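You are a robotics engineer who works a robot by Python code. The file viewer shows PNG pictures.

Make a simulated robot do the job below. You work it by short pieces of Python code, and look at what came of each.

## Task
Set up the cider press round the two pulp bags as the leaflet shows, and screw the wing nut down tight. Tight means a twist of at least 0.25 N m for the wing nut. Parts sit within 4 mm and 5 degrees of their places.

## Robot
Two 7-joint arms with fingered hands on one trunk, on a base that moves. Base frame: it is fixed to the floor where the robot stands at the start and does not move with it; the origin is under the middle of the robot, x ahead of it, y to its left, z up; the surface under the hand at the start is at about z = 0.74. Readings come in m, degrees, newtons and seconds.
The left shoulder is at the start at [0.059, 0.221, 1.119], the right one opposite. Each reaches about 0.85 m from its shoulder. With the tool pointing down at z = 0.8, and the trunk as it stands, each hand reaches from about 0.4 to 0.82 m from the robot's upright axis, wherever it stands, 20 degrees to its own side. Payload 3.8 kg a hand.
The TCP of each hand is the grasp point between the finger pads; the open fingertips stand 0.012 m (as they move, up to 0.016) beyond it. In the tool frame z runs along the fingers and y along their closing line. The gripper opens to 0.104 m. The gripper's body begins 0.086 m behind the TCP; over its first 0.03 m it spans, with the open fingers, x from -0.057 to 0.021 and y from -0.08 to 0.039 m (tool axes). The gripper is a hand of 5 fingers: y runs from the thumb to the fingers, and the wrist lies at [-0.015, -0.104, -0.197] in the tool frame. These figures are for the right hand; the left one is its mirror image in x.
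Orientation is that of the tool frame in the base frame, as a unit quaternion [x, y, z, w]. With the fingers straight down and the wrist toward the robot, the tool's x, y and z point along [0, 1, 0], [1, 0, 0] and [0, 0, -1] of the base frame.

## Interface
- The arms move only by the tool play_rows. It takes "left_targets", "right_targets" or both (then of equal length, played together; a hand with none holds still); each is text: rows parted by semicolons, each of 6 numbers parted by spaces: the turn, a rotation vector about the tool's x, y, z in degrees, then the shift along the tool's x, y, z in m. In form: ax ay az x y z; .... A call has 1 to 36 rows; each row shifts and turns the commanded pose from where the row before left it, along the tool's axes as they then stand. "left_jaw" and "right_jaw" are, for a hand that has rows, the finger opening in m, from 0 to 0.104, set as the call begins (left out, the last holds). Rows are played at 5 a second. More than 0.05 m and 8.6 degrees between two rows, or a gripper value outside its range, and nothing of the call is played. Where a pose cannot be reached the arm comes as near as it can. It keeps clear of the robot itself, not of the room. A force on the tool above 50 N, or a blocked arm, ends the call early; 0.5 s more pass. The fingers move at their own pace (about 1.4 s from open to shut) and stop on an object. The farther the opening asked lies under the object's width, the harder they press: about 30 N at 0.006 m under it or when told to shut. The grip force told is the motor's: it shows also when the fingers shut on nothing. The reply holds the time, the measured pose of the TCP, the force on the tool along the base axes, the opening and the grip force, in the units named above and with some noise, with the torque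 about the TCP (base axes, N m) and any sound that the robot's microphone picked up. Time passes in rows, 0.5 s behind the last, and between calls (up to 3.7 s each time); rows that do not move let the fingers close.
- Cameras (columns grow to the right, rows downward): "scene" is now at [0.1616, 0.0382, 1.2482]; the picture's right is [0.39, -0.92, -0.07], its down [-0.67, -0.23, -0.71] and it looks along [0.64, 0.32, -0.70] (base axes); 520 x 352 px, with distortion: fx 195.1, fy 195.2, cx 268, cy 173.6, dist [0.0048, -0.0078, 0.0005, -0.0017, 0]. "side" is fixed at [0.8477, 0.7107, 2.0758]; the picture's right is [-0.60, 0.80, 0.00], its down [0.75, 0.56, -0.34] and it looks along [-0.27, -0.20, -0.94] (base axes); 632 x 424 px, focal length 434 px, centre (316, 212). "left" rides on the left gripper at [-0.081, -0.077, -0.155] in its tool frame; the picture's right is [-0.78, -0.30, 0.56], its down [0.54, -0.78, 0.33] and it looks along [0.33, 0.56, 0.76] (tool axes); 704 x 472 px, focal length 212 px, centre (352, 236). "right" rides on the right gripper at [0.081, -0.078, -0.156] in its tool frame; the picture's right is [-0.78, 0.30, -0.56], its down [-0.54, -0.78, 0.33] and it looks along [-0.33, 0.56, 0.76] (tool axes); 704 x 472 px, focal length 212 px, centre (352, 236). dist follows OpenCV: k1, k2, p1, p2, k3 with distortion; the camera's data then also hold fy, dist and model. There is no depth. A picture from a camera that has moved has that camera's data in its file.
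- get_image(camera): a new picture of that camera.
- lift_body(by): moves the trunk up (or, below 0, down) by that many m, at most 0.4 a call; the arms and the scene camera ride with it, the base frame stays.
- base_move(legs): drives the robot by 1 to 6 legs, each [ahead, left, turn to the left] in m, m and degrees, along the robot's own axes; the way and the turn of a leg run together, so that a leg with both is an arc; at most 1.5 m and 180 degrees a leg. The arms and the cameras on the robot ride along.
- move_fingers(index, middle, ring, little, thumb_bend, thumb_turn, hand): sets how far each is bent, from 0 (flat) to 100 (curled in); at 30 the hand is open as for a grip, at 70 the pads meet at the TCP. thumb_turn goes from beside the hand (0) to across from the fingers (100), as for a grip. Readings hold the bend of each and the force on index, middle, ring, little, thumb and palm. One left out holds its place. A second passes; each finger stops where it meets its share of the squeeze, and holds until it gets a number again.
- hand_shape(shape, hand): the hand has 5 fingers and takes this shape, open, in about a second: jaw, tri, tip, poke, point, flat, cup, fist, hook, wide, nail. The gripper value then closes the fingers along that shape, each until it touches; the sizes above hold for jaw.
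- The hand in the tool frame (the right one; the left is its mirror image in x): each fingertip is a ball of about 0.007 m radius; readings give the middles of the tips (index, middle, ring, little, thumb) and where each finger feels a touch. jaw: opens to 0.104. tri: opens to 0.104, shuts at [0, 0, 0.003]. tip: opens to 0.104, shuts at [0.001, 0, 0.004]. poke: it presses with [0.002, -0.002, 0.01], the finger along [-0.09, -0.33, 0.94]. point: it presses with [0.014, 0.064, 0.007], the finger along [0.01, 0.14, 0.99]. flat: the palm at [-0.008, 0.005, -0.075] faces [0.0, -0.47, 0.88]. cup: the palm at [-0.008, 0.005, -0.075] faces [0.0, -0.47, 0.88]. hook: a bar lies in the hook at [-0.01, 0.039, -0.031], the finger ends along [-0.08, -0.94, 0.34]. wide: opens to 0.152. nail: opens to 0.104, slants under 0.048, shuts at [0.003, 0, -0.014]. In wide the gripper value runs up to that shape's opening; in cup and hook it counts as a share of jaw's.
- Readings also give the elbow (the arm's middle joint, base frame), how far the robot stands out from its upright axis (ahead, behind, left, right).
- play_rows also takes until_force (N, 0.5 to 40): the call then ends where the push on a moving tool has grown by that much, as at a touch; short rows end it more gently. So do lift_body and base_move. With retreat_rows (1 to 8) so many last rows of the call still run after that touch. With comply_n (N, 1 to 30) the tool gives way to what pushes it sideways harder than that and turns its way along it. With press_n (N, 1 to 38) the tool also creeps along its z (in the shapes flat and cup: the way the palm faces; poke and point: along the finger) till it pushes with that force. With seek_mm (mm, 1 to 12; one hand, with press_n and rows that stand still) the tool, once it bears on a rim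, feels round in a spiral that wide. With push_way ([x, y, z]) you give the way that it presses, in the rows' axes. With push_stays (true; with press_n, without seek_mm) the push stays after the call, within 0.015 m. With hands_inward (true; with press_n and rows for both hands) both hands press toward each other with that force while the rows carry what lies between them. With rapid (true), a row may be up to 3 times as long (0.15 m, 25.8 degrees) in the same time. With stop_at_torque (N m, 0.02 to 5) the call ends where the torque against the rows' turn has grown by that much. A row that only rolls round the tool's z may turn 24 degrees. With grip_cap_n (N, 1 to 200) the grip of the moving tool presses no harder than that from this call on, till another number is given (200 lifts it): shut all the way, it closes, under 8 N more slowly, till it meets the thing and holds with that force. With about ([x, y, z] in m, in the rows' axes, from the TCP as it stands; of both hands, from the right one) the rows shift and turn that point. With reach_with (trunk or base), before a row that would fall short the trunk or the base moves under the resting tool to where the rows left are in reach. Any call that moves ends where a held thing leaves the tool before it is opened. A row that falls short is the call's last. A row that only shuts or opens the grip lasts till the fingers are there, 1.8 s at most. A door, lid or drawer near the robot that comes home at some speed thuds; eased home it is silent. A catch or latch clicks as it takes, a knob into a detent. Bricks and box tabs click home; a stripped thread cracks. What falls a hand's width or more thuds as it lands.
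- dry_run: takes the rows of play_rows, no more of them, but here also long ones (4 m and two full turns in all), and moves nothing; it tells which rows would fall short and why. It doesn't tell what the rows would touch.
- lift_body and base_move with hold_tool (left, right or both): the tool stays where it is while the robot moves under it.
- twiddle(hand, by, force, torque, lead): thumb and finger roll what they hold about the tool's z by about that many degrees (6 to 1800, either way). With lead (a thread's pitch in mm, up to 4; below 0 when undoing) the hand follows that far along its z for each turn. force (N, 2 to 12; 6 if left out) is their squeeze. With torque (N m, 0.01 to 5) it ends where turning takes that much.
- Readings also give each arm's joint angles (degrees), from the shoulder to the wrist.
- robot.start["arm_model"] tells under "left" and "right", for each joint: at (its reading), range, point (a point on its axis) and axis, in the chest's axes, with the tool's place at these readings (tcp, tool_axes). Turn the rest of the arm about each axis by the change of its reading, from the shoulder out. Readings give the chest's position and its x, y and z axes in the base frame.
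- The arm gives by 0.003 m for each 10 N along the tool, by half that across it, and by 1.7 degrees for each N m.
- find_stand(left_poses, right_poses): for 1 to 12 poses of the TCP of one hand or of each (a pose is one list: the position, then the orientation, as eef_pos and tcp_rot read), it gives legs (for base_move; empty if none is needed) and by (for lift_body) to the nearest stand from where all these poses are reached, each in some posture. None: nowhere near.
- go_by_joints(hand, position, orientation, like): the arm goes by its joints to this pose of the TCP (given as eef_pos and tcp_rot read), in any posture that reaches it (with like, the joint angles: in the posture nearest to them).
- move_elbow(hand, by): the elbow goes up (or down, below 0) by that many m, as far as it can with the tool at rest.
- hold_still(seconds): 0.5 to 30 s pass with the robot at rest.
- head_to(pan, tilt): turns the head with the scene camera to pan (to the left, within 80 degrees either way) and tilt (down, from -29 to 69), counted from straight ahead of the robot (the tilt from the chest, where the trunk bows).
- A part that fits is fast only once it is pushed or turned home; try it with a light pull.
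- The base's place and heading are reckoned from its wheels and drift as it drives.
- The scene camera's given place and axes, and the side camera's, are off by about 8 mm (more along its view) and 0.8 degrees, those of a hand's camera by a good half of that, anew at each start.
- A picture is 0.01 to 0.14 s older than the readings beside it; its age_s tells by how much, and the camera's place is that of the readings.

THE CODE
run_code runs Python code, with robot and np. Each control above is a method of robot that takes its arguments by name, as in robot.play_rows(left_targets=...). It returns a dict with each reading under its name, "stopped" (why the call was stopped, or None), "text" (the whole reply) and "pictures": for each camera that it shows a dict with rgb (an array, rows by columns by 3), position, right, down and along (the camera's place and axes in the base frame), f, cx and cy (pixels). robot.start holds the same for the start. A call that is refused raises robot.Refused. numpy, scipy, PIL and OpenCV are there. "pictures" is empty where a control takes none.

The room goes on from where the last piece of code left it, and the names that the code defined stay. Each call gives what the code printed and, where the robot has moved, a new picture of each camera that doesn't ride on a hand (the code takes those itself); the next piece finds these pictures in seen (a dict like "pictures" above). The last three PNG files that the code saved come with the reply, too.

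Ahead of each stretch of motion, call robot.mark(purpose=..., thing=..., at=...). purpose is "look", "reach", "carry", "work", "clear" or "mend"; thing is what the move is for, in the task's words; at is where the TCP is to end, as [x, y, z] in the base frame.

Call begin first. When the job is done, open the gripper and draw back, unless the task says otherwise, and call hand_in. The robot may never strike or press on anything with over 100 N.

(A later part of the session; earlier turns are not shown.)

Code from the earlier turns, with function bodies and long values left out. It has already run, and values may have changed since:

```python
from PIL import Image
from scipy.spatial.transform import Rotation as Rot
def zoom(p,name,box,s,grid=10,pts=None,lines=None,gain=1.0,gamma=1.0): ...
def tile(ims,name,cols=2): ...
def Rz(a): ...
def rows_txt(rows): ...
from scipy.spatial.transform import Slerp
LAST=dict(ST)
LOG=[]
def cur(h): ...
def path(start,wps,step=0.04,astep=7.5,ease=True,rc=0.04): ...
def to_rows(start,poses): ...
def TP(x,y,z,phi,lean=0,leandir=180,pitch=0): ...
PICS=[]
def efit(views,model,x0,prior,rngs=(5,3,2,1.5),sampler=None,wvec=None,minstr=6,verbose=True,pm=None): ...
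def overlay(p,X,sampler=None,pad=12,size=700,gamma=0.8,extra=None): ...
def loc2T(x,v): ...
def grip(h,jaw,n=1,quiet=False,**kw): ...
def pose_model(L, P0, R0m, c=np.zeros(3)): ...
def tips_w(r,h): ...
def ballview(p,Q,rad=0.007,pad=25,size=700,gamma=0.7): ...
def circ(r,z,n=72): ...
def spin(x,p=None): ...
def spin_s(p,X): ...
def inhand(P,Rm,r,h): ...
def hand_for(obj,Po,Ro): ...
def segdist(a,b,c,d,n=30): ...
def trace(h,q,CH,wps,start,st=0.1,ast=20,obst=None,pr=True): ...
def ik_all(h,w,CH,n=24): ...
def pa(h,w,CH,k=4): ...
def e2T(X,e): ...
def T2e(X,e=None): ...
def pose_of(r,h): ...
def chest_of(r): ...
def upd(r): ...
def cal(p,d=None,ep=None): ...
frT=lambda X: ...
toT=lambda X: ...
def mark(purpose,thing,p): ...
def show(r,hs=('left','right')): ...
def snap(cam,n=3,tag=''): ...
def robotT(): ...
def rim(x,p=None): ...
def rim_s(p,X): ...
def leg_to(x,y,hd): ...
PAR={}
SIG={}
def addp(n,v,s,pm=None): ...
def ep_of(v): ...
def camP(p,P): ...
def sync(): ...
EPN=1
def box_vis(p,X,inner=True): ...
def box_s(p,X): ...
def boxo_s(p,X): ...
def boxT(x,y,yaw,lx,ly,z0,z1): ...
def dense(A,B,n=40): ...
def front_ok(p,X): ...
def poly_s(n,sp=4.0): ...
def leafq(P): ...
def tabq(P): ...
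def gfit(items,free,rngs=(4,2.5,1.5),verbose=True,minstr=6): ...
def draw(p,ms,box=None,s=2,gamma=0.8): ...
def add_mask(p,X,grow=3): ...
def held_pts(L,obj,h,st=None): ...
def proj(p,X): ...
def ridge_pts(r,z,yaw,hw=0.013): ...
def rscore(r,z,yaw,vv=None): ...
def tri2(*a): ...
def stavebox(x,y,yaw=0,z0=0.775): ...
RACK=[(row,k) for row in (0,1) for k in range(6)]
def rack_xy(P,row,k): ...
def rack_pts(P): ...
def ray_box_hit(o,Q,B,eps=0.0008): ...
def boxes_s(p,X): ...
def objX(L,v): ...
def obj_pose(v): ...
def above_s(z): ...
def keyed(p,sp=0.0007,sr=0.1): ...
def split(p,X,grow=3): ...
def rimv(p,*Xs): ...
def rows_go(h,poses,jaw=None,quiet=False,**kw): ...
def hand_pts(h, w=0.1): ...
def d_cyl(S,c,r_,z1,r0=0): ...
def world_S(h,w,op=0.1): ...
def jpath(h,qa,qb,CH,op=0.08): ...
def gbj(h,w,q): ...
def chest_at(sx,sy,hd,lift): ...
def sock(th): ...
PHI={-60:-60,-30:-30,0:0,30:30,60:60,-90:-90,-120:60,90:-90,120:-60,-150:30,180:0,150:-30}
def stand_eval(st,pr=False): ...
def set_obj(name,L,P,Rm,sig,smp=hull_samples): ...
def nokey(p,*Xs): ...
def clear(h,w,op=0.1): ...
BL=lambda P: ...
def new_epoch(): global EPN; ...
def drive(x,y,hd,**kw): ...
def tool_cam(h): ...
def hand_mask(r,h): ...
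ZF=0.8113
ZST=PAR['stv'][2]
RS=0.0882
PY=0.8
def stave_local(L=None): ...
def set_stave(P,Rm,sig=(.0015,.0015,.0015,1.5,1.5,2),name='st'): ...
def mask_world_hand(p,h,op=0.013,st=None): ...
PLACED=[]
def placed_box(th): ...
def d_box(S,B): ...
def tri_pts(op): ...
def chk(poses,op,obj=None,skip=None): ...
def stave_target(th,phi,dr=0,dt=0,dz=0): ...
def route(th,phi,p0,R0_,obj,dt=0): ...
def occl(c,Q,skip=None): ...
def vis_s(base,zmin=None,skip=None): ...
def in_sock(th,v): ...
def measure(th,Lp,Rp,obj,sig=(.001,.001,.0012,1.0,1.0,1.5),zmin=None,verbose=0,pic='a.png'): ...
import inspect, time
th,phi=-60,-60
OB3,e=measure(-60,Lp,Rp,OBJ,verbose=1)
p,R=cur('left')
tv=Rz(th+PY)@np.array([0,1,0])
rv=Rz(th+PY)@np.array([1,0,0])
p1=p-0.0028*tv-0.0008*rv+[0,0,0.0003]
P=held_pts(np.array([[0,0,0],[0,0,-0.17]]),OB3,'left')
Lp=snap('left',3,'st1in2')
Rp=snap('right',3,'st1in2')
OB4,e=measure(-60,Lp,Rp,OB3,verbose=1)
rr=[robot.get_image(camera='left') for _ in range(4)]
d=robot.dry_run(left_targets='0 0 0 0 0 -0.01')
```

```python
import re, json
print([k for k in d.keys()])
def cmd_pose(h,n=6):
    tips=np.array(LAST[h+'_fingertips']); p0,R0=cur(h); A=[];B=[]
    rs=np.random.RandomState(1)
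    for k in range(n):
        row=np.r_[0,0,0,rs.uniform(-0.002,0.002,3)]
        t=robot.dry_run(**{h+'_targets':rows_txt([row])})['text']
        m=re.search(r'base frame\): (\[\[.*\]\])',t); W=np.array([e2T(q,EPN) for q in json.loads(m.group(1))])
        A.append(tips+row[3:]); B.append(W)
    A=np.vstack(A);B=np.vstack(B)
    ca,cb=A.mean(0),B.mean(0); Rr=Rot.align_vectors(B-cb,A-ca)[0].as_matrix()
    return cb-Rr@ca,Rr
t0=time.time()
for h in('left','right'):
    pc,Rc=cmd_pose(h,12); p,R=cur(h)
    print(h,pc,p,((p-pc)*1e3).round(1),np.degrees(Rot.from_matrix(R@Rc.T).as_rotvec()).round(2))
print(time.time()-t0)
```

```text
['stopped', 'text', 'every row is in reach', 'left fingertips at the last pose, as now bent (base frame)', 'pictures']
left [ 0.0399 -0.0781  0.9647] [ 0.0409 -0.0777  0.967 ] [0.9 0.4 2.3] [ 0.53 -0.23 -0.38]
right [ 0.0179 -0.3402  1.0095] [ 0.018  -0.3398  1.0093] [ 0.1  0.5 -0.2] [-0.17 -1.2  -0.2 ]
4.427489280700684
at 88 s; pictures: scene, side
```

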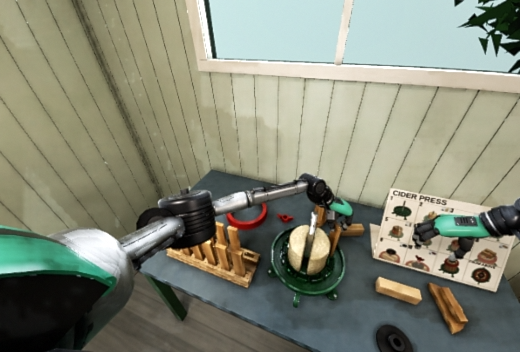

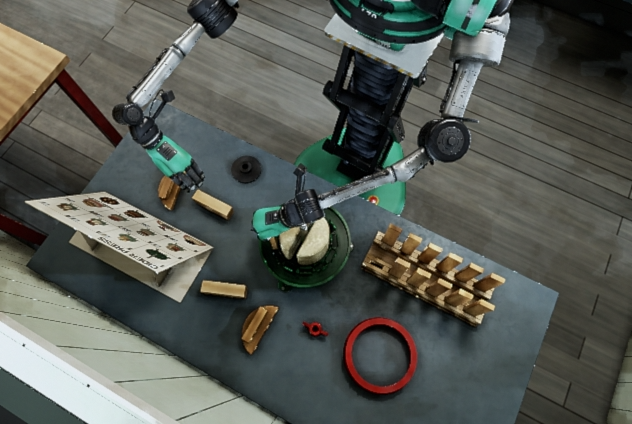

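```python
CMD={}
def query_cmd(h,n=12,L=0.12,pr=False):
    tips=np.array(LAST[h+'_fingertips']); rs=np.random.RandomState(2); S=[];W=[]
    dirs=[np.array(v,float) for v in[(1,0,0),(-1,0,0),(0,1,0),(0,-1,0),(0,0,-1),(0,0,1)]]
    for k in range(n):
        for sc in(1,0.5,0.2):
            s=dirs[k%6]*L*sc+rs.uniform(-0.002,0.002,3)
            d=robot.dry_run(**{h+'_targets':rows_txt([np.r_[0,0,0,s]])})
            if 'every row is in reach' in d['text']:
                m=re.search(r'base frame\): (\[\[.*\]\])',d['text']); S.append(s); W.append(np.mean([e2T(q,EPN) for q in json.loads(m.group(1))],0)); break
    S=np.array(S);W=np.array(W); Rr=Rot.align_vectors(W-W.mean(0),S-S.mean(0))[0].as_matrix()
    c=W.mean(0)-Rr@S.mean(0); res=W-c-S@Rr.T; pc=c-Rr@tips.mean(0)
    p,R=cur(h)
    if pr: print('cmd',h,len(S),pc,'meas-cmd mm',((p-pc)*1e3).round(1),'deg',np.degrees(Rot.from_matrix(R@Rr.T).as_rotvec()).round(2),'res',(res.std()*1e3).round(2))
    CMD[h]=(pc,Rr); return CMD[h]
t0=time.time()
for h in('left','right'): query_cmd(h,pr=True)
print(time.time()-t0)
print(RACK, PLACED, PHI)
```

```text
cmd left 12 [ 0.0399 -0.0778  0.9646] meas-cmd mm [1.  0.1 2.4] deg [ 0.08 -0.3   0.27] res 0.09
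cmd right 12 [ 0.0178 -0.3401  1.0091] meas-cmd mm [0.2 0.3 0.2] deg [0.07 0.03 0.08] res 0.16
9.31104040145874
[(0, 0), (0, 1), (0, 2), (0, 3), (0, 4), (0, 5), (1, 1), (1, 2), (1, 3), (1, 4), (1, 5)] [] {-60: -60, -30: -30, 0: 0, 30: 30, 60: 60, -90: -90, -120: 60, 90: -90, 120: -60, -150: 30, 180: 0, 150: -30}
at 88 s; pictures: scene, side
```

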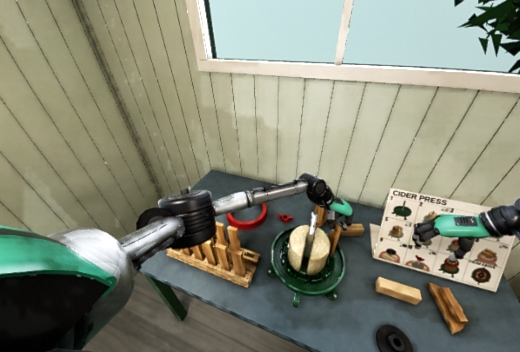

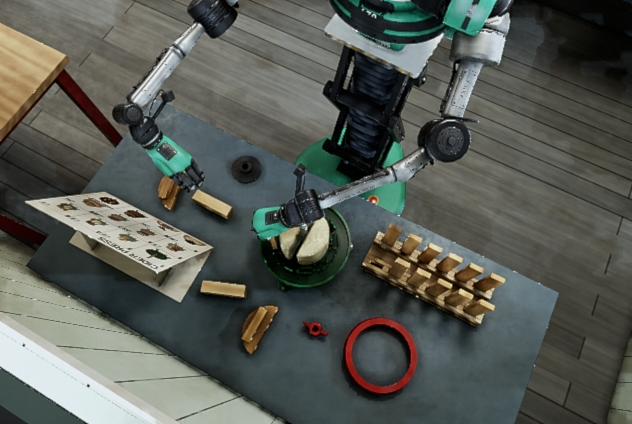

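```python
print(PAR['sl'],SIG['sl'],PAR['rack'])
def cmd(h): return CMD.get(h) or query_cmd(h)
def play(tg,jaws={},still=0,quiet=False,**kw):
    """tg: hand->list of poses (equal length)"""
    rows={h:to_rows(cmd(h),ps)+[np.zeros(6)]*still for h,ps in tg.items()}; n=len(list(rows.values())[0])
    for k in range(0,n,36):
        a=dict(kw)
        for h in rows:
            a[h+'_targets']=rows_txt(rows[h][k:k+36])
            if jaws.get(h) is not None: a[h+'_jaw']=jaws[h]
        r=upd(robot.play_rows(**a))
        if r['stopped']: break
    for h in tg:
        if r['stopped'] or any(x in kw for x in('press_n','comply_n','about')): CMD.pop(h,None)
        else: CMD[h]=tg[h][-1]
    if not quiet:
        show(r,tuple(tg))
        for h in tg:
            if h in CMD: p,R=cur(h); print('   err mm',((p-CMD[h][0])*1e3).round(1),'deg',np.degrees(Rot.from_matrix(R@CMD[h][1].T).as_rotvec()).round(2))
    return r
def go(h,wps,jaw=None,step=0.04,astep=7.5,still=0,rc=0.04,quiet=False,ease=True,pre=0,**kw):
    st=cmd(h); return play({h:[st]*pre+path(st,wps,step,astep,ease=ease,rc=rc)},{h:jaw},still,quiet,**kw)
def rows_go(h,poses,jaw=None,quiet=False,**kw): return play({h:poses},{h:jaw},0,quiet,**kw)
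def back_route(th,p0,R0_,xy,rr=0.10,z=1.02):
    a0=th+PY+(360 if th<-75 else 0); a1=np.degrees(np.arctan2(xy[1],xy[0])); sg=np.sign(a1-a0)
    ta=np.degrees(np.arccos(rr/np.hypot(*xy))); b=a1-sg*ta; P=[]
    if sg*(b-a0)>5:
        n=max(1,int(np.ceil(abs(b-a0)/30))); P=[Rz(a)@np.array([rr,0,z]) for a in np.linspace(a0,b,n+1)[1:]]
    up=np.r_[p0[:2],1.012]; dv=np.r_[xy,0]-np.r_[(P[-1] if P else up)[:2],0]; dv/=np.linalg.norm(dv)
    P+=[np.r_[xy,1.0]-0.06*dv,np.r_[xy,0.965]]
    R1=TP(0,0,0,0)[1]
    L=np.cumsum([np.linalg.norm(b_-a) for a,b_ in zip([up]+P[:-1],P)]); sl=Slerp([0,1],Rot.from_matrix([R0_,R1]))
    return [(up,R0_)]+[(q,sl(l/L[-1]).as_matrix()) for q,l in zip(P,L)]
PLACED.append(-60)
xy=rack_xy(PAR,1,1); print(xy)
wps=back_route(-60,*cmd('left'),xy)
ps=path(cmd('left'),wps,0.04,7.5,rc=0.025)
print(len(ps)); print(np.array([p for p,R in ps]))
print(chk(ps[1:],0.036))
print(trace('left',np.radians(LAST['left_joint angles']),chest_of(LAST),wps,cur('left'),pr=False))
```

```text
[0.17] [0.004] [-0.13   -0.0501  0.2199  0.0599 -0.001 ]
[-0.0501  0.2797]
14
[[ 0.0399 -0.0778  0.9869]
 [ 0.0522 -0.0703  1.0116]
 [ 0.079  -0.0505  1.0184]
 [ 0.0945 -0.0194  1.02  ]
 [ 0.095   0.0165  1.02  ]
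 [ 0.0837  0.0515  1.0192]
 [ 0.0664  0.084   1.0163]
 [ 0.0475  0.1158  1.0127]
 [ 0.0285  0.1476  1.0091]
 [ 0.0096  0.1794  1.0055]
 [-0.0093  0.2111  1.0016]
 [-0.027   0.2409  0.9908]
 [-0.0435  0.2687  0.9725]
 [-0.0501  0.2797  0.965 ]]
[0.032 0.083 0.163 0.024 0.039 0.181]
(array([ 0.5873,  1.2881, -1.0366,  1.8417,  0.6891, -0.7459,  0.8951]), np.float64(0.0), 38, np.float64(0.166))
at 88 s; pictures: none, as the robot has not moved
```

```python
def path(start,wps,step=0.04,astep=7.5,ease=True,rc=0.04):
    """poses along a polyline with rounded corners; wps list of (p,R[,step])"""
    P=[start[0]]+[np.array(w[0],float) for w in wps]; Rs=[start[1]]+[w[1] for w in wps]; sts=[w[2] if len(w)>2 else step for w in wps]
    L=[max(np.linalg.norm(P[i+1]-P[i])/sts[i],np.degrees(Rot.from_matrix(Rs[i].T@Rs[i+1]).magnitude())/astep,1e-3) for i in range(len(P)-1)]
    S=np.r_[0,np.cumsum(L)]; sl=Slerp(S,Rot.from_matrix(Rs)); P=np.array(P)
    def at(s):
        s=np.clip(s,0,S[-1]); return np.array([np.interp(s,S,P[:,k]) for k in range(3)]).T, sl(s)
    tot=S[-1]
    if ease and tot>1.5:
        n=int(np.ceil(tot+1.0)); w=np.ones(n); w[0]=0.6; w[-1]=0.4
    else:
        n=max(1,int(np.ceil(tot-1e-6))); w=np.ones(n)
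    ss=np.cumsum(w)/w.sum()*tot; out=[]
    for s in ss:
        hw=min(rc/step,s,tot-s)
        pp,rr=at(s+hw*np.linspace(-1,1,7)); out.append((pp.mean(0),rr.mean().as_matrix()))
    return out
def release_and_reach(th,slot):
    xy=rack_xy(PAR,*slot); st=cmd('left')
    wps=back_route(th,*st,xy); wps[0]=wps[0]+(0.025,)
    g=TP(xy[0],xy[1]-0.0007,ZST-0.012,0); wps+=[g+(0.022,)]
    ps=path(st,wps,0.04,7.5,rc=0.025); print('clear',chk(ps[2:-3],0.036),trace('left',np.radians(LAST['left_joint angles']),chest_of(LAST),[w[:2] for w in wps],cur('left'),pr=False)[1:])
    mark('clear','stave',wps[0][0]); r=rows_go('left',[st],jaw=0.036,quiet=True)
    return ps,g
xy=rack_xy(PAR,1,1); st=cmd('left')
wps=back_route(-60,*st,xy); wps[0]=wps[0]+(0.025,)
g=TP(xy[0],xy[1]-0.0007,ZST-0.012,0); wps+=[g+(0.022,)]
ps=path(st,wps,0.04,7.5,rc=0.025); print(np.array([p for p,R in ps]))
mark('clear','stave',ps[1][0]); r=rows_go('left',[st]+ps[:2],jaw=0.036)
mark('reach','stave',g[0]); r=rows_go('left',ps[2:])
query_cmd('left',pr=True); print(g[0])
Lp=snap('left',3,'pre2'); Rp=snap('right',3,'after1')
Image.fromarray(Lp['rgb']).save('a.png'); zoom(Rp,None,[260,80,440,230],5,20).save('b.png')
```

```text
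[[ 0.0399 -0.0778  0.9792]
 [ 0.0416 -0.0768  1.0024]
 [ 0.061  -0.0649  1.0156]
 [ 0.0868 -0.0397  1.0194]
 [ 0.0962 -0.0039  1.02  ]
 [ 0.0907  0.0334  1.0199]
 [ 0.0754  0.0686  1.018 ]
 [ 0.0558  0.1018  1.0143]
 [ 0.036   0.135   1.0105]
 [ 0.0163  0.1682  1.0068]
 [-0.0034  0.2014  1.003 ]
 [-0.0224  0.2332  0.9946]
 [-0.0397  0.2623  0.9767]
 [-0.0494  0.2785  0.9564]
 [-0.0501  0.2794  0.9351]
 [-0.0501  0.2791  0.9138]
 [-0.0501  0.279   0.9053]]
left T [ 0.0416 -0.0765  1.0015] phi -59.8 z [-0.006 -0.021 -1.   ] F [ 0.5 -0.2  0.2] M [0.02 0.02 0.  ] w 0.0358 g 0.0
   q [61.1, 19.3, -69.5, 64.1, 74.8, -50.7, -21.0] ff [0.1, 0.1, 0.1, 0.0, 0.0, 0.1] bend [56.0, 56.0, 95.0, 96.0, 57.0, 100.0] elbow [-0.251  0.233  1.232]
t 90.3 | left joints allow a turn about the tool's z of: [30.0, -120.0]
   err mm [-0.   0.3 -0.9] deg [ 0.05 -0.19 -0.11]
left T [-0.05    0.2798  0.9071] phi -0.1 z [-0.001  0.002 -1.   ] F [-0.6 -0.4 -0.5] M [0.   0.01 0.02] w 0.0358 g 0.1
   q [34.5, 68.7, -66.7, 97.7, 32.7, -36.7, 55.6] ff [0.0, 0.0, 0.0, 0.0, 0.0, 0.0] bend [56.0, 56.0, 95.0, 96.0, 57.0, 100.0] elbow [-0.409  0.433  1.26 ]
t 93.6 | left joints allow a turn about the tool's z of: [10.0, -170.0]
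   err mm [0.  0.7 1.8] deg [ 0.09  0.07 -0.14]
cmd left 12 [-0.05    0.2792  0.9059] meas-cmd mm [0.  0.6 1.2] deg [ 0.04  0.04 -0.12] res 0.17
[-0.0501  0.279   0.9053]
at 94 s; pictures: scene, side, a.png, b.png
```

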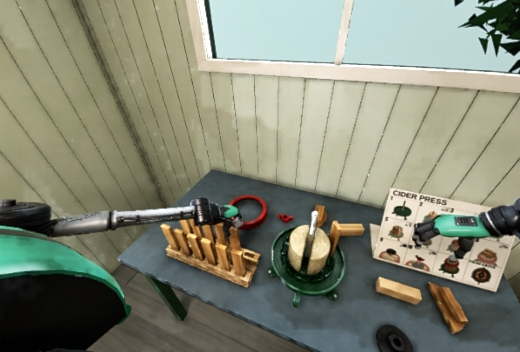

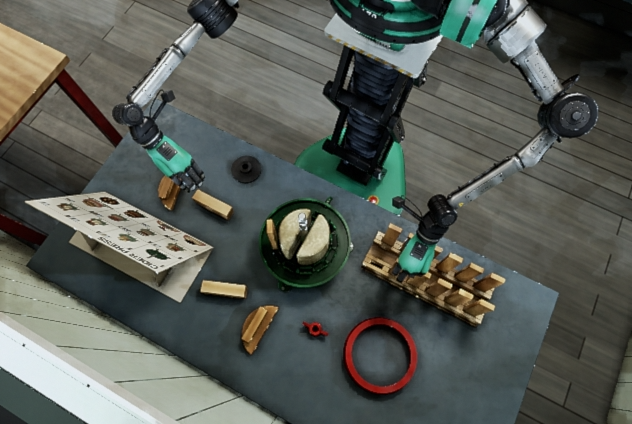

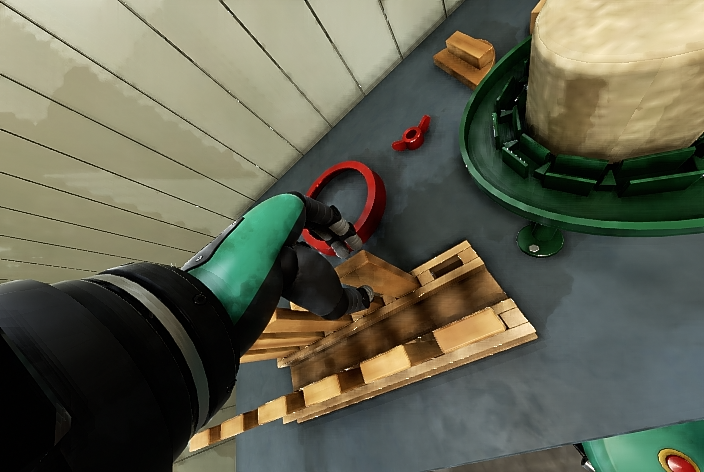

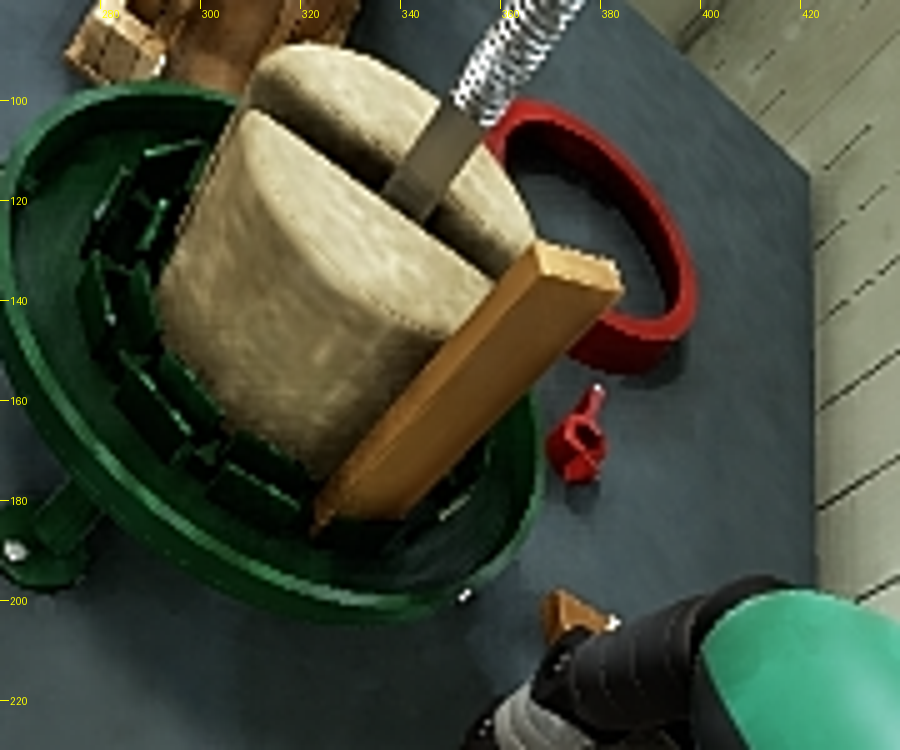

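```python
def grab_stave(slot):
    x,y=rack_xy(PAR,*slot); st=cmd('left')
    r=rows_go('left',[st],jaw=0.0,grip_cap_n=15,quiet=True)
    ob=inhand(np.array([x,y,ZST]),np.eye(3),LAST,'left'); print('grip w',r['left_gripper_width'],'g',r['left_grip_force'],'F',r['left_contact_force'],'tips',r['left_fingertips'],'ob',ob[0])
    RACK.remove(slot)
    mark('carry','stave',np.r_[x,y,1.014]); r=go('left',[(np.r_[st[0][:2],1.014],st[1])],step=0.03)
    print('   tips',r['left_fingertips'])
    return ob
def inhand_fit(Lp,ob,pic='a.png',sig=(0.0015,0.0005,0.001,1.2,1.2,1.5),zmin=None):
    st=Lp['state']; p,R=pose_of(st,'left'); L=stave_local(0.17); c=cal(Lp); c['mask']=Lp['mask']
    t=np.array(st['left_fingertips']); c0=np.array([0,0,0.003])
    def pose(x):
        M=Rot.from_rotvec(np.radians(x[3:6])).as_matrix(); return M@(ob[0]-c0)+c0+x[:3],M@ob[1]
    def f(x,v=None):
        a,M=pose(x); return (stave_local(x[6])@M.T+a)@R.T+p
    x=efit([c],f,np.r_[np.zeros(6),SLEN],list(sig)+[SLS],rngs=(4,2.5,1.5,1.2),sampler=vis_s(box_s,zmin))
    o=pose(x); print('in hand top',o[0],'foot',o[0]+o[1]@[0,0,-x[6]],'ymid',(t[:2,1].mean()+t[4,1])/2)
    if pic: overlay(c,f(x),box_s,pad=20,size=800,gamma=0.7).save(pic)
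    return o,x
SLEN,SLS=0.169,0.002
ob=grab_stave((1,1))
Lp=snap('left',4,'st2lift')
OB,x=inhand_fit(Lp,ob)
```

```text
grip w 0.0095 g 15.0 F [0.0, -0.1, 0.1] tips [[-0.0088, 0.0101, 0.004], [0.0091, 0.011, 0.0023], [0.0252, -0.0058, -0.0572], [0.0361, -0.0074, -0.0629], [-0.0007, -0.0137, 0.0028]] ob [ 0.0002 -0.0002 -0.0105]
left T [-0.05    0.2799  1.015 ] phi -0.1 z [ 0.  0. -1.] F [-0.9 -0.3 -0.7] M [0.   0.   0.01] w 0.0085 g 15.5
   q [40.8, 78.4, -61.2, 110.7, 46.0, -46.7, 49.2] ff [7.3, 6.7, 0.0, 0.0, 14.1, 0.0] bend [67.0, 67.0, 100.0, 100.0, 66.0, 100.0] elbow [-0.43   0.452  1.307]
t 96.7 | left joints allow a turn about the tool's z of: [190.0, -140.0]
   err mm [0.  0.7 1. ] deg [-0.04 -0.03 -0.12]
   tips [[-0.0088, 0.0101, 0.004], [0.0086, 0.0107, 0.0034], [0.0244, -0.0053, -0.0648], [0.0375, -0.0058, -0.0696], [-0.0007, -0.0137, 0.0028]]
fit [-0.0012  0.0003  0.0003  0.1226  1.0758  2.9109  0.1701] 
 sd [0.0004 0.0005 0.001  0.2646 0.2544 0.5436 0.0019] 
 res [(89, 0.14)]
in hand top [-0.0013  0.0001 -0.0102] foot [0.0017 0.     0.1599] ymid -0.0016500000000000004
at 97 s; pictures: scene, side, a.png
```

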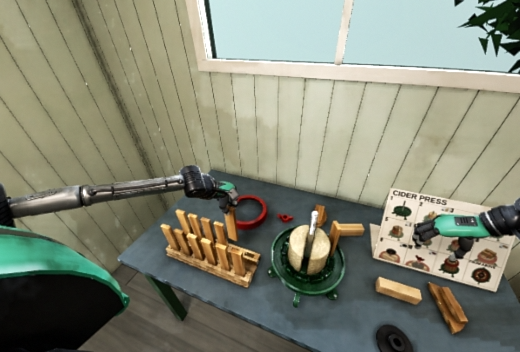

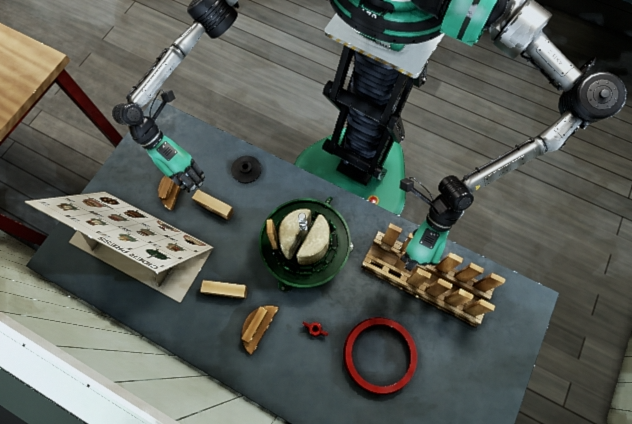

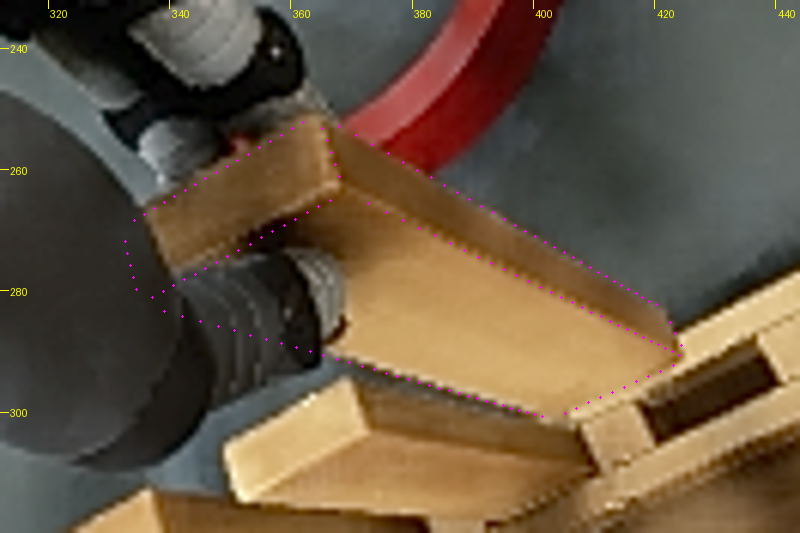

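```python
print(LAST['left_touch'])
def to_socket(th,ob,dt=0,phi=None):
    phi=PHI[th] if phi is None else phi
    st=cmd('left'); wps=route(th,phi,st[0],st[1],ob,dt); wps[-1]=wps[-1]+(0.015,)
    ps=path(st,wps,0.04,7.5,rc=0.025)
    c=chk(ps,0.01,ob); t=trace('left',np.radians(LAST['left_joint angles']),chest_of(LAST),[w[:2] for w in wps],cur('left'),pr=False)
    print('clear',c,'ik',np.degrees(t[0]).round(),t[1:],'rows',len(ps))
    return ps,c,t
th=-30
ps,c,t=to_socket(th,OB)
assert c[0]>0.012 and c[1]>0.003 and c[2]>0.005 and c[3]>0.002 and t[1]<0.002
mark('carry','stave',hand_for(OB,*stave_target(th,PHI[th]))[0])
r=rows_go('left',ps)
Lp=snap('left',3,'st2pre'); Rp=snap('right',3,'st2pre')
OB2,e=measure(th,Lp,Rp,OB,verbose=1)
def pr_ob(o): print('in hand top',o[0],'foot',o[0]+o[1]@[0,0,-0.17])
pr_ob(OB); pr_ob(OB2)
```

```text
[[-0.0091, 0.0062, 0.0036], [0.0084, 0.0068, 0.0032], None, None, [0.0006, -0.0077, 0.0031]]
clear [0.04  0.013 0.014 0.007 0.039 0.208] ik [ 59.  19. -66.  67.  46. -54.  23.] (np.float64(0.0), 39, np.float64(0.147)) rows 14
left T [ 0.0811 -0.0448  1.0064] phi -26.2 z [-0.006 -0.014 -1.   ] F [ 0.1  0.2 -0.7] M [ 0.02 -0.02  0.03] w 0.0082 g 14.9
   q [61.5, 19.9, -70.3, 66.9, 47.9, -52.5, 24.8] ff [7.9, 6.0, 0.0, 0.1, 13.9, 0.1] bend [67.0, 68.0, 100.0, 100.0, 66.0, 100.0] elbow [-0.253  0.236  1.235]
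t 99.7 | left joints allow a turn about the tool's z of: [50.0, -80.0]
   err mm [ 1.1 -1.4 -0.7] deg [ 0.07 -0.07  0.21]
pic140612101633984 [ 0.0003  0.0005  0.0011  0.0367  0.0204 -0.0497] sd [0.0003 0.0003 0.0002 0.0364 0.0505 0.0266]
pic140612119796480 [ 0.001  -0.0005  0.      0.0977  0.0385  0.0878] sd [0.0004 0.0003 0.0004 0.0322 0.0514 0.037 ]
prior  [ 5.1 -0.3 34.1 -0.1 -0.   0.2] L corr mm [ 0.3  0.3 -1.2]
st [  0.0807  -0.0441   1.0157   1.8679   0.0233 -28.9926] sd [0.0006 0.0004 0.001  0.3057 0.3728 0.6831]
fitted [ 1.   5.6 34.5  0.9 -1.6  0.2] (dr,dt,dz mm; tilt r,t; yaw)
in hand top [-0.0013  0.0001 -0.0102] foot [0.0017 0.     0.1598]
in hand top [ 0.0003 -0.0007 -0.0093] foot [ 0.0079 -0.0034  0.1605]
at 100 s; pictures: scene, side, a.png
```

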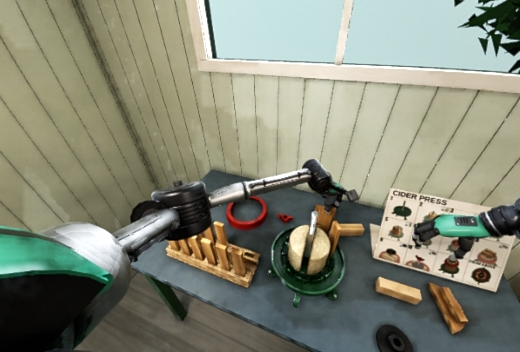

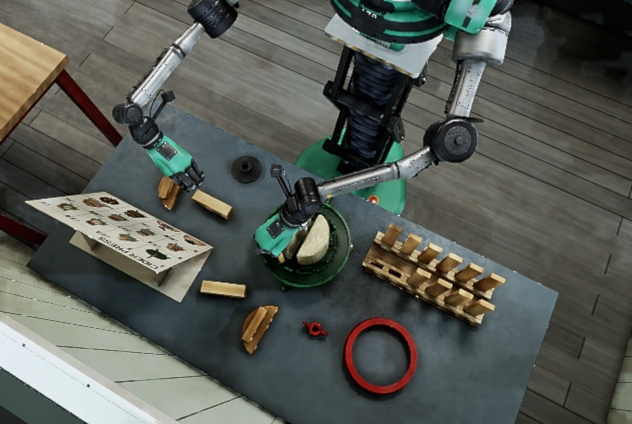

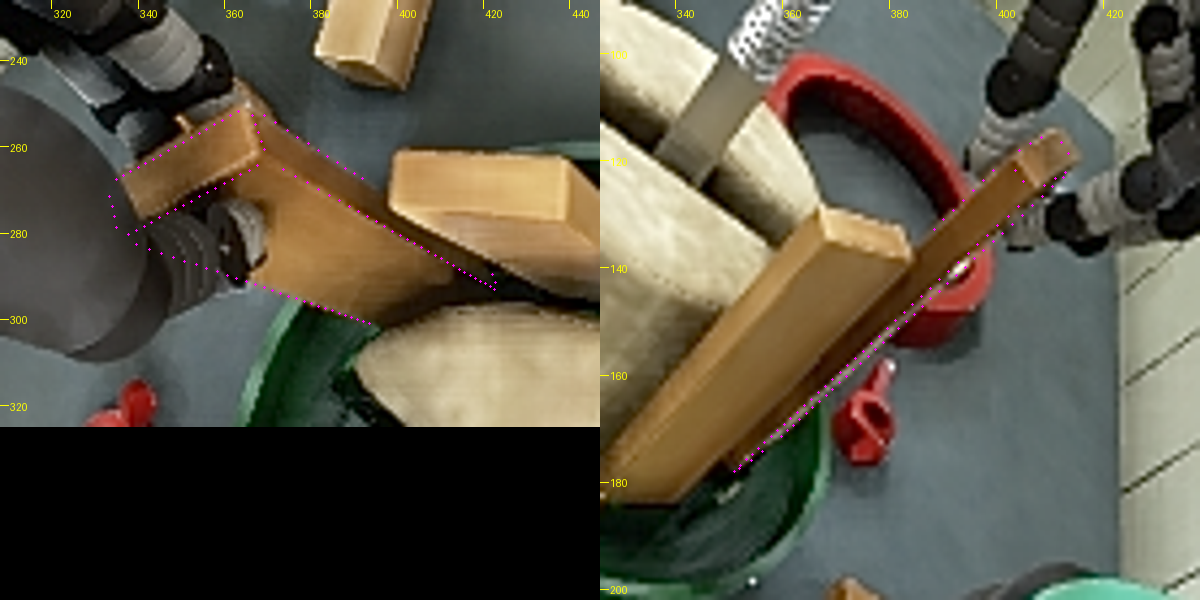

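```python
for r in LOG[-3:]: print(r['time_s'],r['left_fingertips'],r['left_touch'],r['left_finger forces'])
Lq=snap('left',6,'st2pre_b')
L0=[p for p in PICS if p['tag']=='st2lift'][0]
tile([zoom(L0,None,[325,235,440,320],6,10,gamma=0.7),zoom(Lq,None,[325,235,440,320],6,10,gamma=0.7),zoom(Rp,None,[335,105,430,190],6,10,gamma=0.7)],'a.png')
OBx,x=inhand_fit(Lq,OB,pic='b.png')
```

```text
95.1 [[-0.0088, 0.0101, 0.004], [0.0091, 0.011, 0.0023], [0.0252, -0.0058, -0.0572], [0.0361, -0.0074, -0.0629], [-0.0007, -0.0137, 0.0028]] [[-0.0084, 0.0057, 0.0041], [0.0091, 0.0064, 0.0029], None, None, [-0.0002, -0.0083, 0.0026]] [6.4, 4.8, 0.1, 0.0, 11.4, 0.0]
96.7 [[-0.0088, 0.0101, 0.004], [0.0086, 0.0107, 0.0034], [0.0244, -0.0053, -0.0648], [0.0375, -0.0058, -0.0696], [-0.0007, -0.0137, 0.0028]] [[-0.0091, 0.0062, 0.0036], [0.0084, 0.0068, 0.0032], None, None, [0.0006, -0.0077, 0.0031]] [7.3, 6.7, 0.0, 0.0, 14.1, 0.0]
99.7 [[-0.0083, 0.0092, 0.0057], [0.0086, 0.0107, 0.0034], [0.0249, -0.0041, -0.0663], [0.0375, -0.0058, -0.0696], [-0.0007, -0.0137, 0.0028]] [[-0.0089, 0.0054, 0.0041], [0.0076, 0.0058, 0.0032], None, None, [-0.0012, -0.0082, 0.0033]] [7.9, 6.0, 0.0, 0.1, 13.9, 0.1]
fit [ 0.0027 -0.0002 -0.0001  1.0808  1.5605 -1.1035  0.1689] 
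 sd [0.0004 0.0005 0.001  0.4234 0.3301 0.6862 0.002 ] 
 res [(49, 0.2)]
in hand top [ 0.0011  0.0002 -0.0102] foot [ 0.0085 -0.0032  0.1585] ymid -0.001875
at 100 s; pictures: a.png, b.png
```

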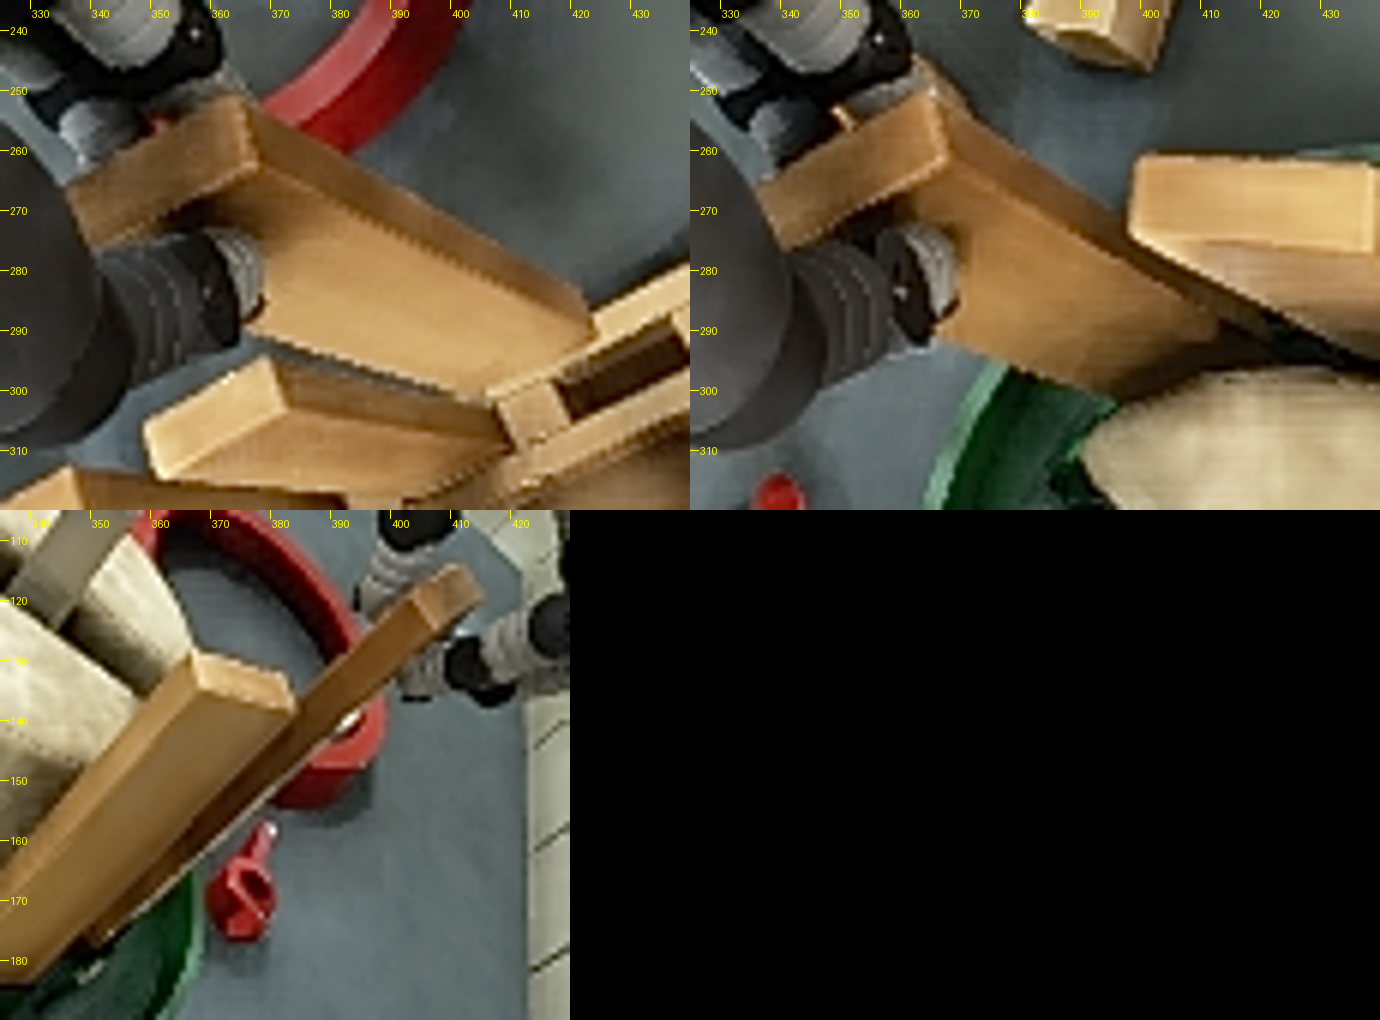

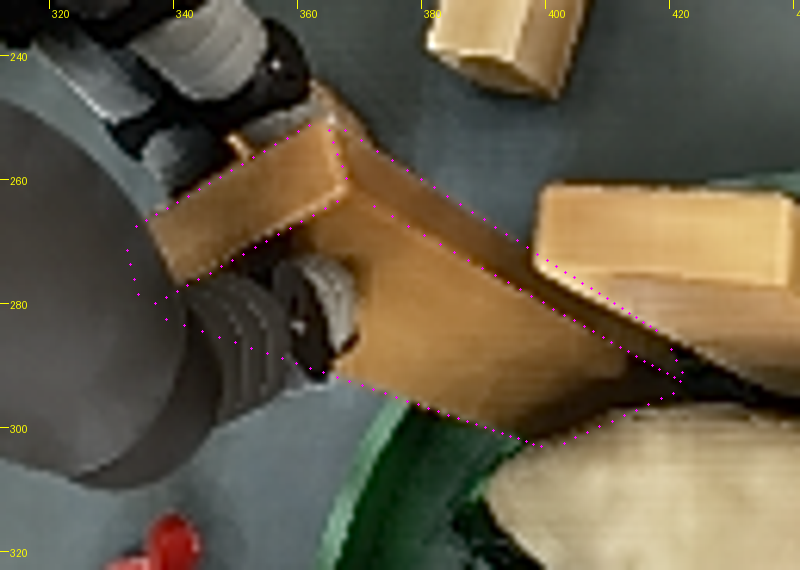

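```python
ZSEAT=-0.0028
def insert(th,ob,ff=(0,0),phi=None,dr=0,dt=0):
    phi=PHI[th] if phi is None else phi
    W=[]
    for dz,s in((0.027,0.006),(ZSEAT-0.003,0.005)):
        p,R=hand_for(ob,*stave_target(th,phi,dr,dt,dz)); W.append((p-np.r_[ff,0],R,s))
    st=cmd('left'); ps=path(st,W[:1],0.006,1.5,ease=False,rc=0.001)+path(W[0][:2],W[1:],0.005,7.5,ease=False,rc=0.001)
    r=rows_go('left',ps,until_force=4)
    p,R=cur('left'); f=p+R@(ob[0]+ob[1]@[0,0,-0.17]); b=Rz(th+PY).T@f
    print('foot dr,dt,dz',((b-[RS,0,ZF+ZSEAT])*1e3).round(1))
    return b[2]-ZF-ZSEAT
h=insert(-30,OB2,ff=(0.0012,-0.0007))
query_cmd('left',pr=True)
Lp=snap('left',3,'st2in'); Rp=snap('right',3,'st2in')
OB3,e=measure(th,Lp,Rp,OB2,verbose=0); pr_ob(OB3)
```

```text
left T [ 0.077  -0.0447  0.9665] phi -26.5 z [-0.002 -0.048 -0.999] F [ 1.  -0.5  2. ] M [-0.02 -0.04 -0.03] w 0.0083 g 14.6
   q [57.5, 19.4, -70.3, 64.2, 46.9, -46.8, 24.1] ff [8.0, 6.6, 0.0, 0.0, 14.3, 0.0] bend [67.0, 68.0, 100.0, 100.0, 66.0, 100.0] elbow [-0.261  0.231  1.217]
t 101.9 | left joints allow a turn about the tool's z of: [50.0, -80.0]
   err mm [ 0.7 -1.3  0.2] deg [-0.08 -0.22 -0.13]
foot dr,dt,dz [ 0.5 -0.7 -2.8]
cmd left 12 [ 0.0763 -0.0437  0.9656] meas-cmd mm [ 0.7 -0.9  0.9] deg [-0.1  -0.26 -0.18] res 0.14
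prior  [ 0.9  0.3 -6.9 -0.1 -0.1 -0.2] L corr mm [ 1.   0.3 -1.3]
fitted [-0.4 -1.2 -5.4  0.4  0.1 -0.5] (dr,dt,dz mm; tilt r,t; yaw)
in hand top [ 0.0003  0.0001 -0.0094] foot [ 0.0074 -0.0044  0.1604]
at 102 s; pictures: scene, side, a.png
```

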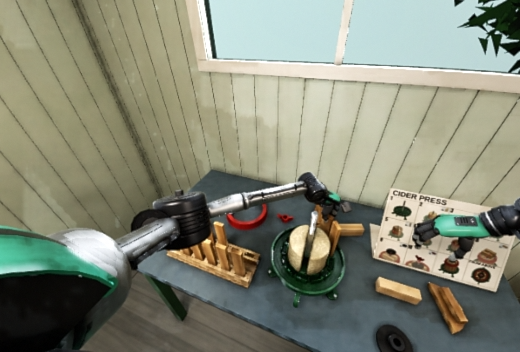

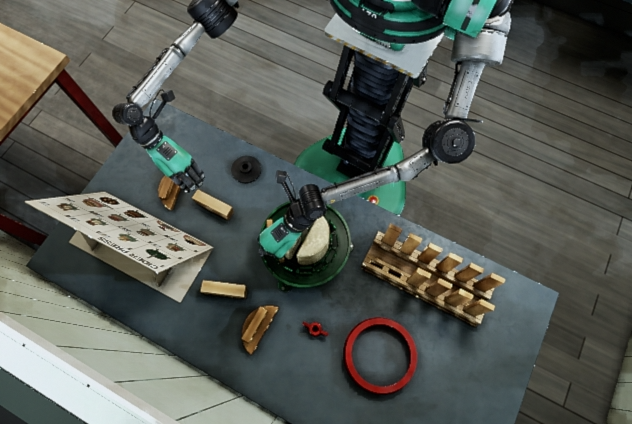

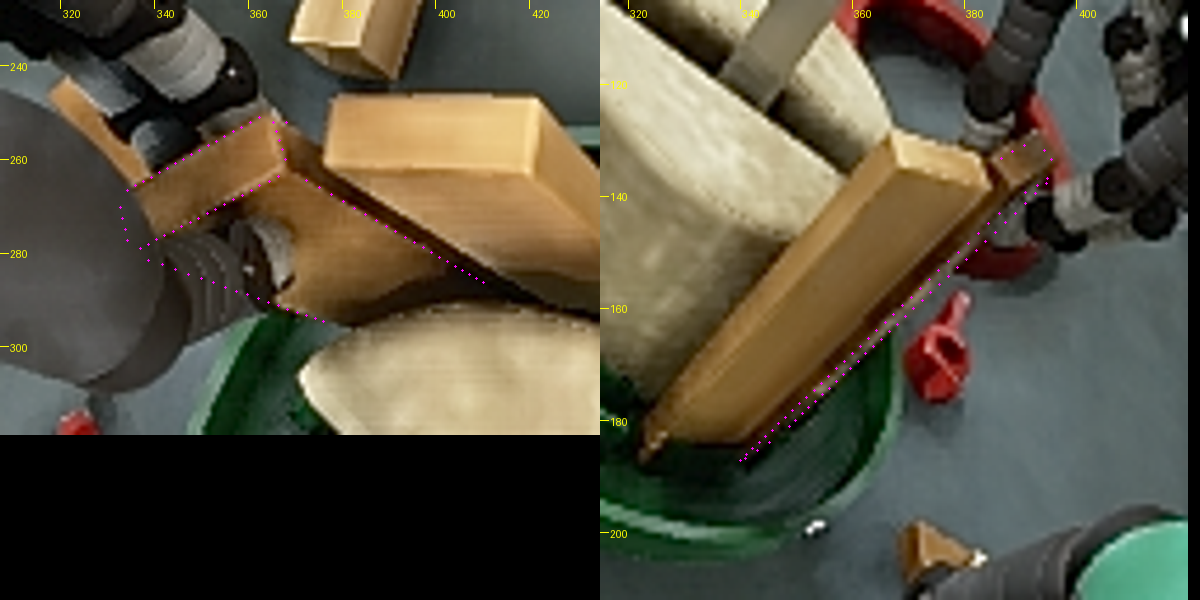

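```python
def release_and_reach(th,slot,wps=None):
    xy=rack_xy(PAR,*slot); st=cmd('left')
    if th not in PLACED: PLACED.append(th)
    wps=wps or back_route(th,*st,xy); wps[0]=wps[0][:2]+(0.025,)
    g=TP(xy[0],xy[1]-0.0007,ZST-0.013,0); wps=wps+[g+(0.022,)]
    ps=path(st,wps,0.04,7.5,rc=0.025); c=chk(ps[2:-3],0.036)
    t=trace('left',np.radians(LAST['left_joint angles']),chest_of(LAST),[w[:2] for w in wps],cur('left'),pr=False); print('clear',c,t[1:])
    assert c[0]>0.012 and c[3]>0.01 and c[4]>0.005 and t[1]<0.002
    mark('clear','stave',ps[1][0]); r=rows_go('left',[st]+ps[:2],jaw=0.036,quiet=True); assert not r['stopped'],r['stopped']
    mark('reach','stave',g[0]); r=rows_go('left',ps[2:]); assert not r['stopped']
def grab_and_carry(slot,th,dt=0,phi=None,rt=None):
    phi=PHI[th] if phi is None else phi
    x,y=rack_xy(PAR,*slot); st=cmd('left')
    r=rows_go('left',[st],jaw=0.0,grip_cap_n=15,quiet=True)
    ob=inhand(np.array([x,y,ZST]),np.eye(3),LAST,'left'); print('grip w',r['left_gripper_width'],'g',r['left_grip_force'],'F',r['left_contact_force'],'ob',ob[0])
    assert 0.006<r['left_gripper_width']<0.015
    RACK.remove(slot)
    M=Rot.from_rotvec(np.radians([0.9,1.2,0])).as_matrix(); c0=np.array([0,0,0.003]); ob=(M@(ob[0]-c0)+c0,M@ob[1])
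    up=np.r_[st[0][:2],1.0]
    wps=[(up,st[1],0.03)]+(rt or route)(th,phi,up,st[1],ob,dt); wps[-1]=wps[-1][:2]+(0.015,)
    ps=path(st,wps,0.04,7.5,rc=0.025)
    c=chk(ps,0.01,ob); t=trace('left',np.radians(LAST['left_joint angles']),chest_of(LAST),[w[:2] for w in wps],cur('left'),pr=False)
    print('clear',c,'ik',np.degrees(t[0]).round(),t[1:],'rows',len(ps))
    globals()['OB']=ob; globals()['PS']=ps
    assert c[0]>0.012 and c[1]>0.003 and c[2]>0.005 and c[3]>0.002 and c[4]>0.004 and t[1]<0.002
    mark('carry','stave',hand_for(ob,*stave_target(th,phi))[0])
    r=rows_go('left',ps); assert not r['stopped']
    return ob
def look_stave(th,ob,tag):
    global Lp,Rp
    Lp=snap('left',4,tag); Rp=snap('right',3,tag)
    o1,x=inhand_fit(Lp,ob,pic=None,sig=(0.002,0.0007,0.001,2,2,2))
    o2,e=measure(th,Lp,Rp,o1,sig=(.001,.001,.0012,0.7,0.7,1.5)); pr_ob(o2)
    return o2
SLEN,SLS=0.17,0.0007
release_and_reach(-30,(1,2))
OB=grab_and_carry((1,2),0)
OB2=look_stave(0,OB,'st3pre')
```

```text
clear [0.038 0.087 0.166 0.027 0.03  0.241] (np.float64(0.0), 43, np.float64(0.166))
left T [-0.0504  0.3395  0.9044] phi 0.0 z [ 0.     0.003 -1.   ] F [-0.3 -0.1  0.1] M [-0.01 -0.01  0.  ] w 0.0372 g 0.2
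   q [34.9, 72.7, -68.0, 92.0, 41.4, -28.6, 47.1] ff [0.0, 0.0, 0.1, 0.1, 0.1, 0.0] bend [56.0, 56.0, 95.0, 97.0, 56.0, 100.0] elbow [-0.421  0.444  1.275]
t 107.3 | left joints allow a turn about the tool's z of: [0.0, -160.0]
   err mm [-0.4  0.6  0.1] deg [ 0.16 -0.01  0.03]
grip w 0.0116 g 15.0 F [0.5, -0.3, -0.4] ob [ 0.0003  0.0004 -0.013 ]
clear [0.038 0.013 0.014 0.007 0.02  0.211] ik [ 57.  21. -66.  71.  28. -64.  55.] (np.float64(0.0), 42, np.float64(0.144)) rows 17
left T [ 0.0893 -0.0004  1.0036] phi 0.9 z [ 0.017 -0.014 -1.   ] F [ 0.1  1.1 -0.9] M [-0.03 -0.04 -0.01] w 0.0117 g 14.7
   q [59.5, 21.4, -69.6, 70.9, 30.2, -63.6, 56.8] ff [6.8, 5.9, 0.0, 0.1, 12.7, 0.0] bend [67.0, 67.0, 100.0, 100.0, 66.0, 100.0] elbow [-0.257  0.239  1.225]
t 113.5 | left joints allow a turn about the tool's z of: [80.0, -60.0]
   err mm [-1.4 -1.4 -0.7] deg [ 0.22 -0.07  0.02]
fit [ 0.0009  0.0022 -0.002   0.2395 -0.4588  0.9227  0.17  ] 
 sd [0.0004 0.0004 0.0007 0.2384 0.3033 0.6385 0.0007] 
 res [(78, 0.2)]
in hand top [ 0.001   0.0029 -0.015 ] foot [ 0.0028 -0.0005  0.155 ] ymid 0.000575
prior  [ 2.6 -1.1 36.2  0.2  0.2 -0.9] L corr mm [-0.3 -0.1 -1. ]
fitted [ 2.5 -1.3 36.4  0.3  0.3 -0.9] (dr,dt,dz mm; tilt r,t; yaw)
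in hand top [ 0.001   0.0024 -0.0141] foot [ 0.0026 -0.0013  0.1559]
at 113 s; pictures: scene, side, a.png
```

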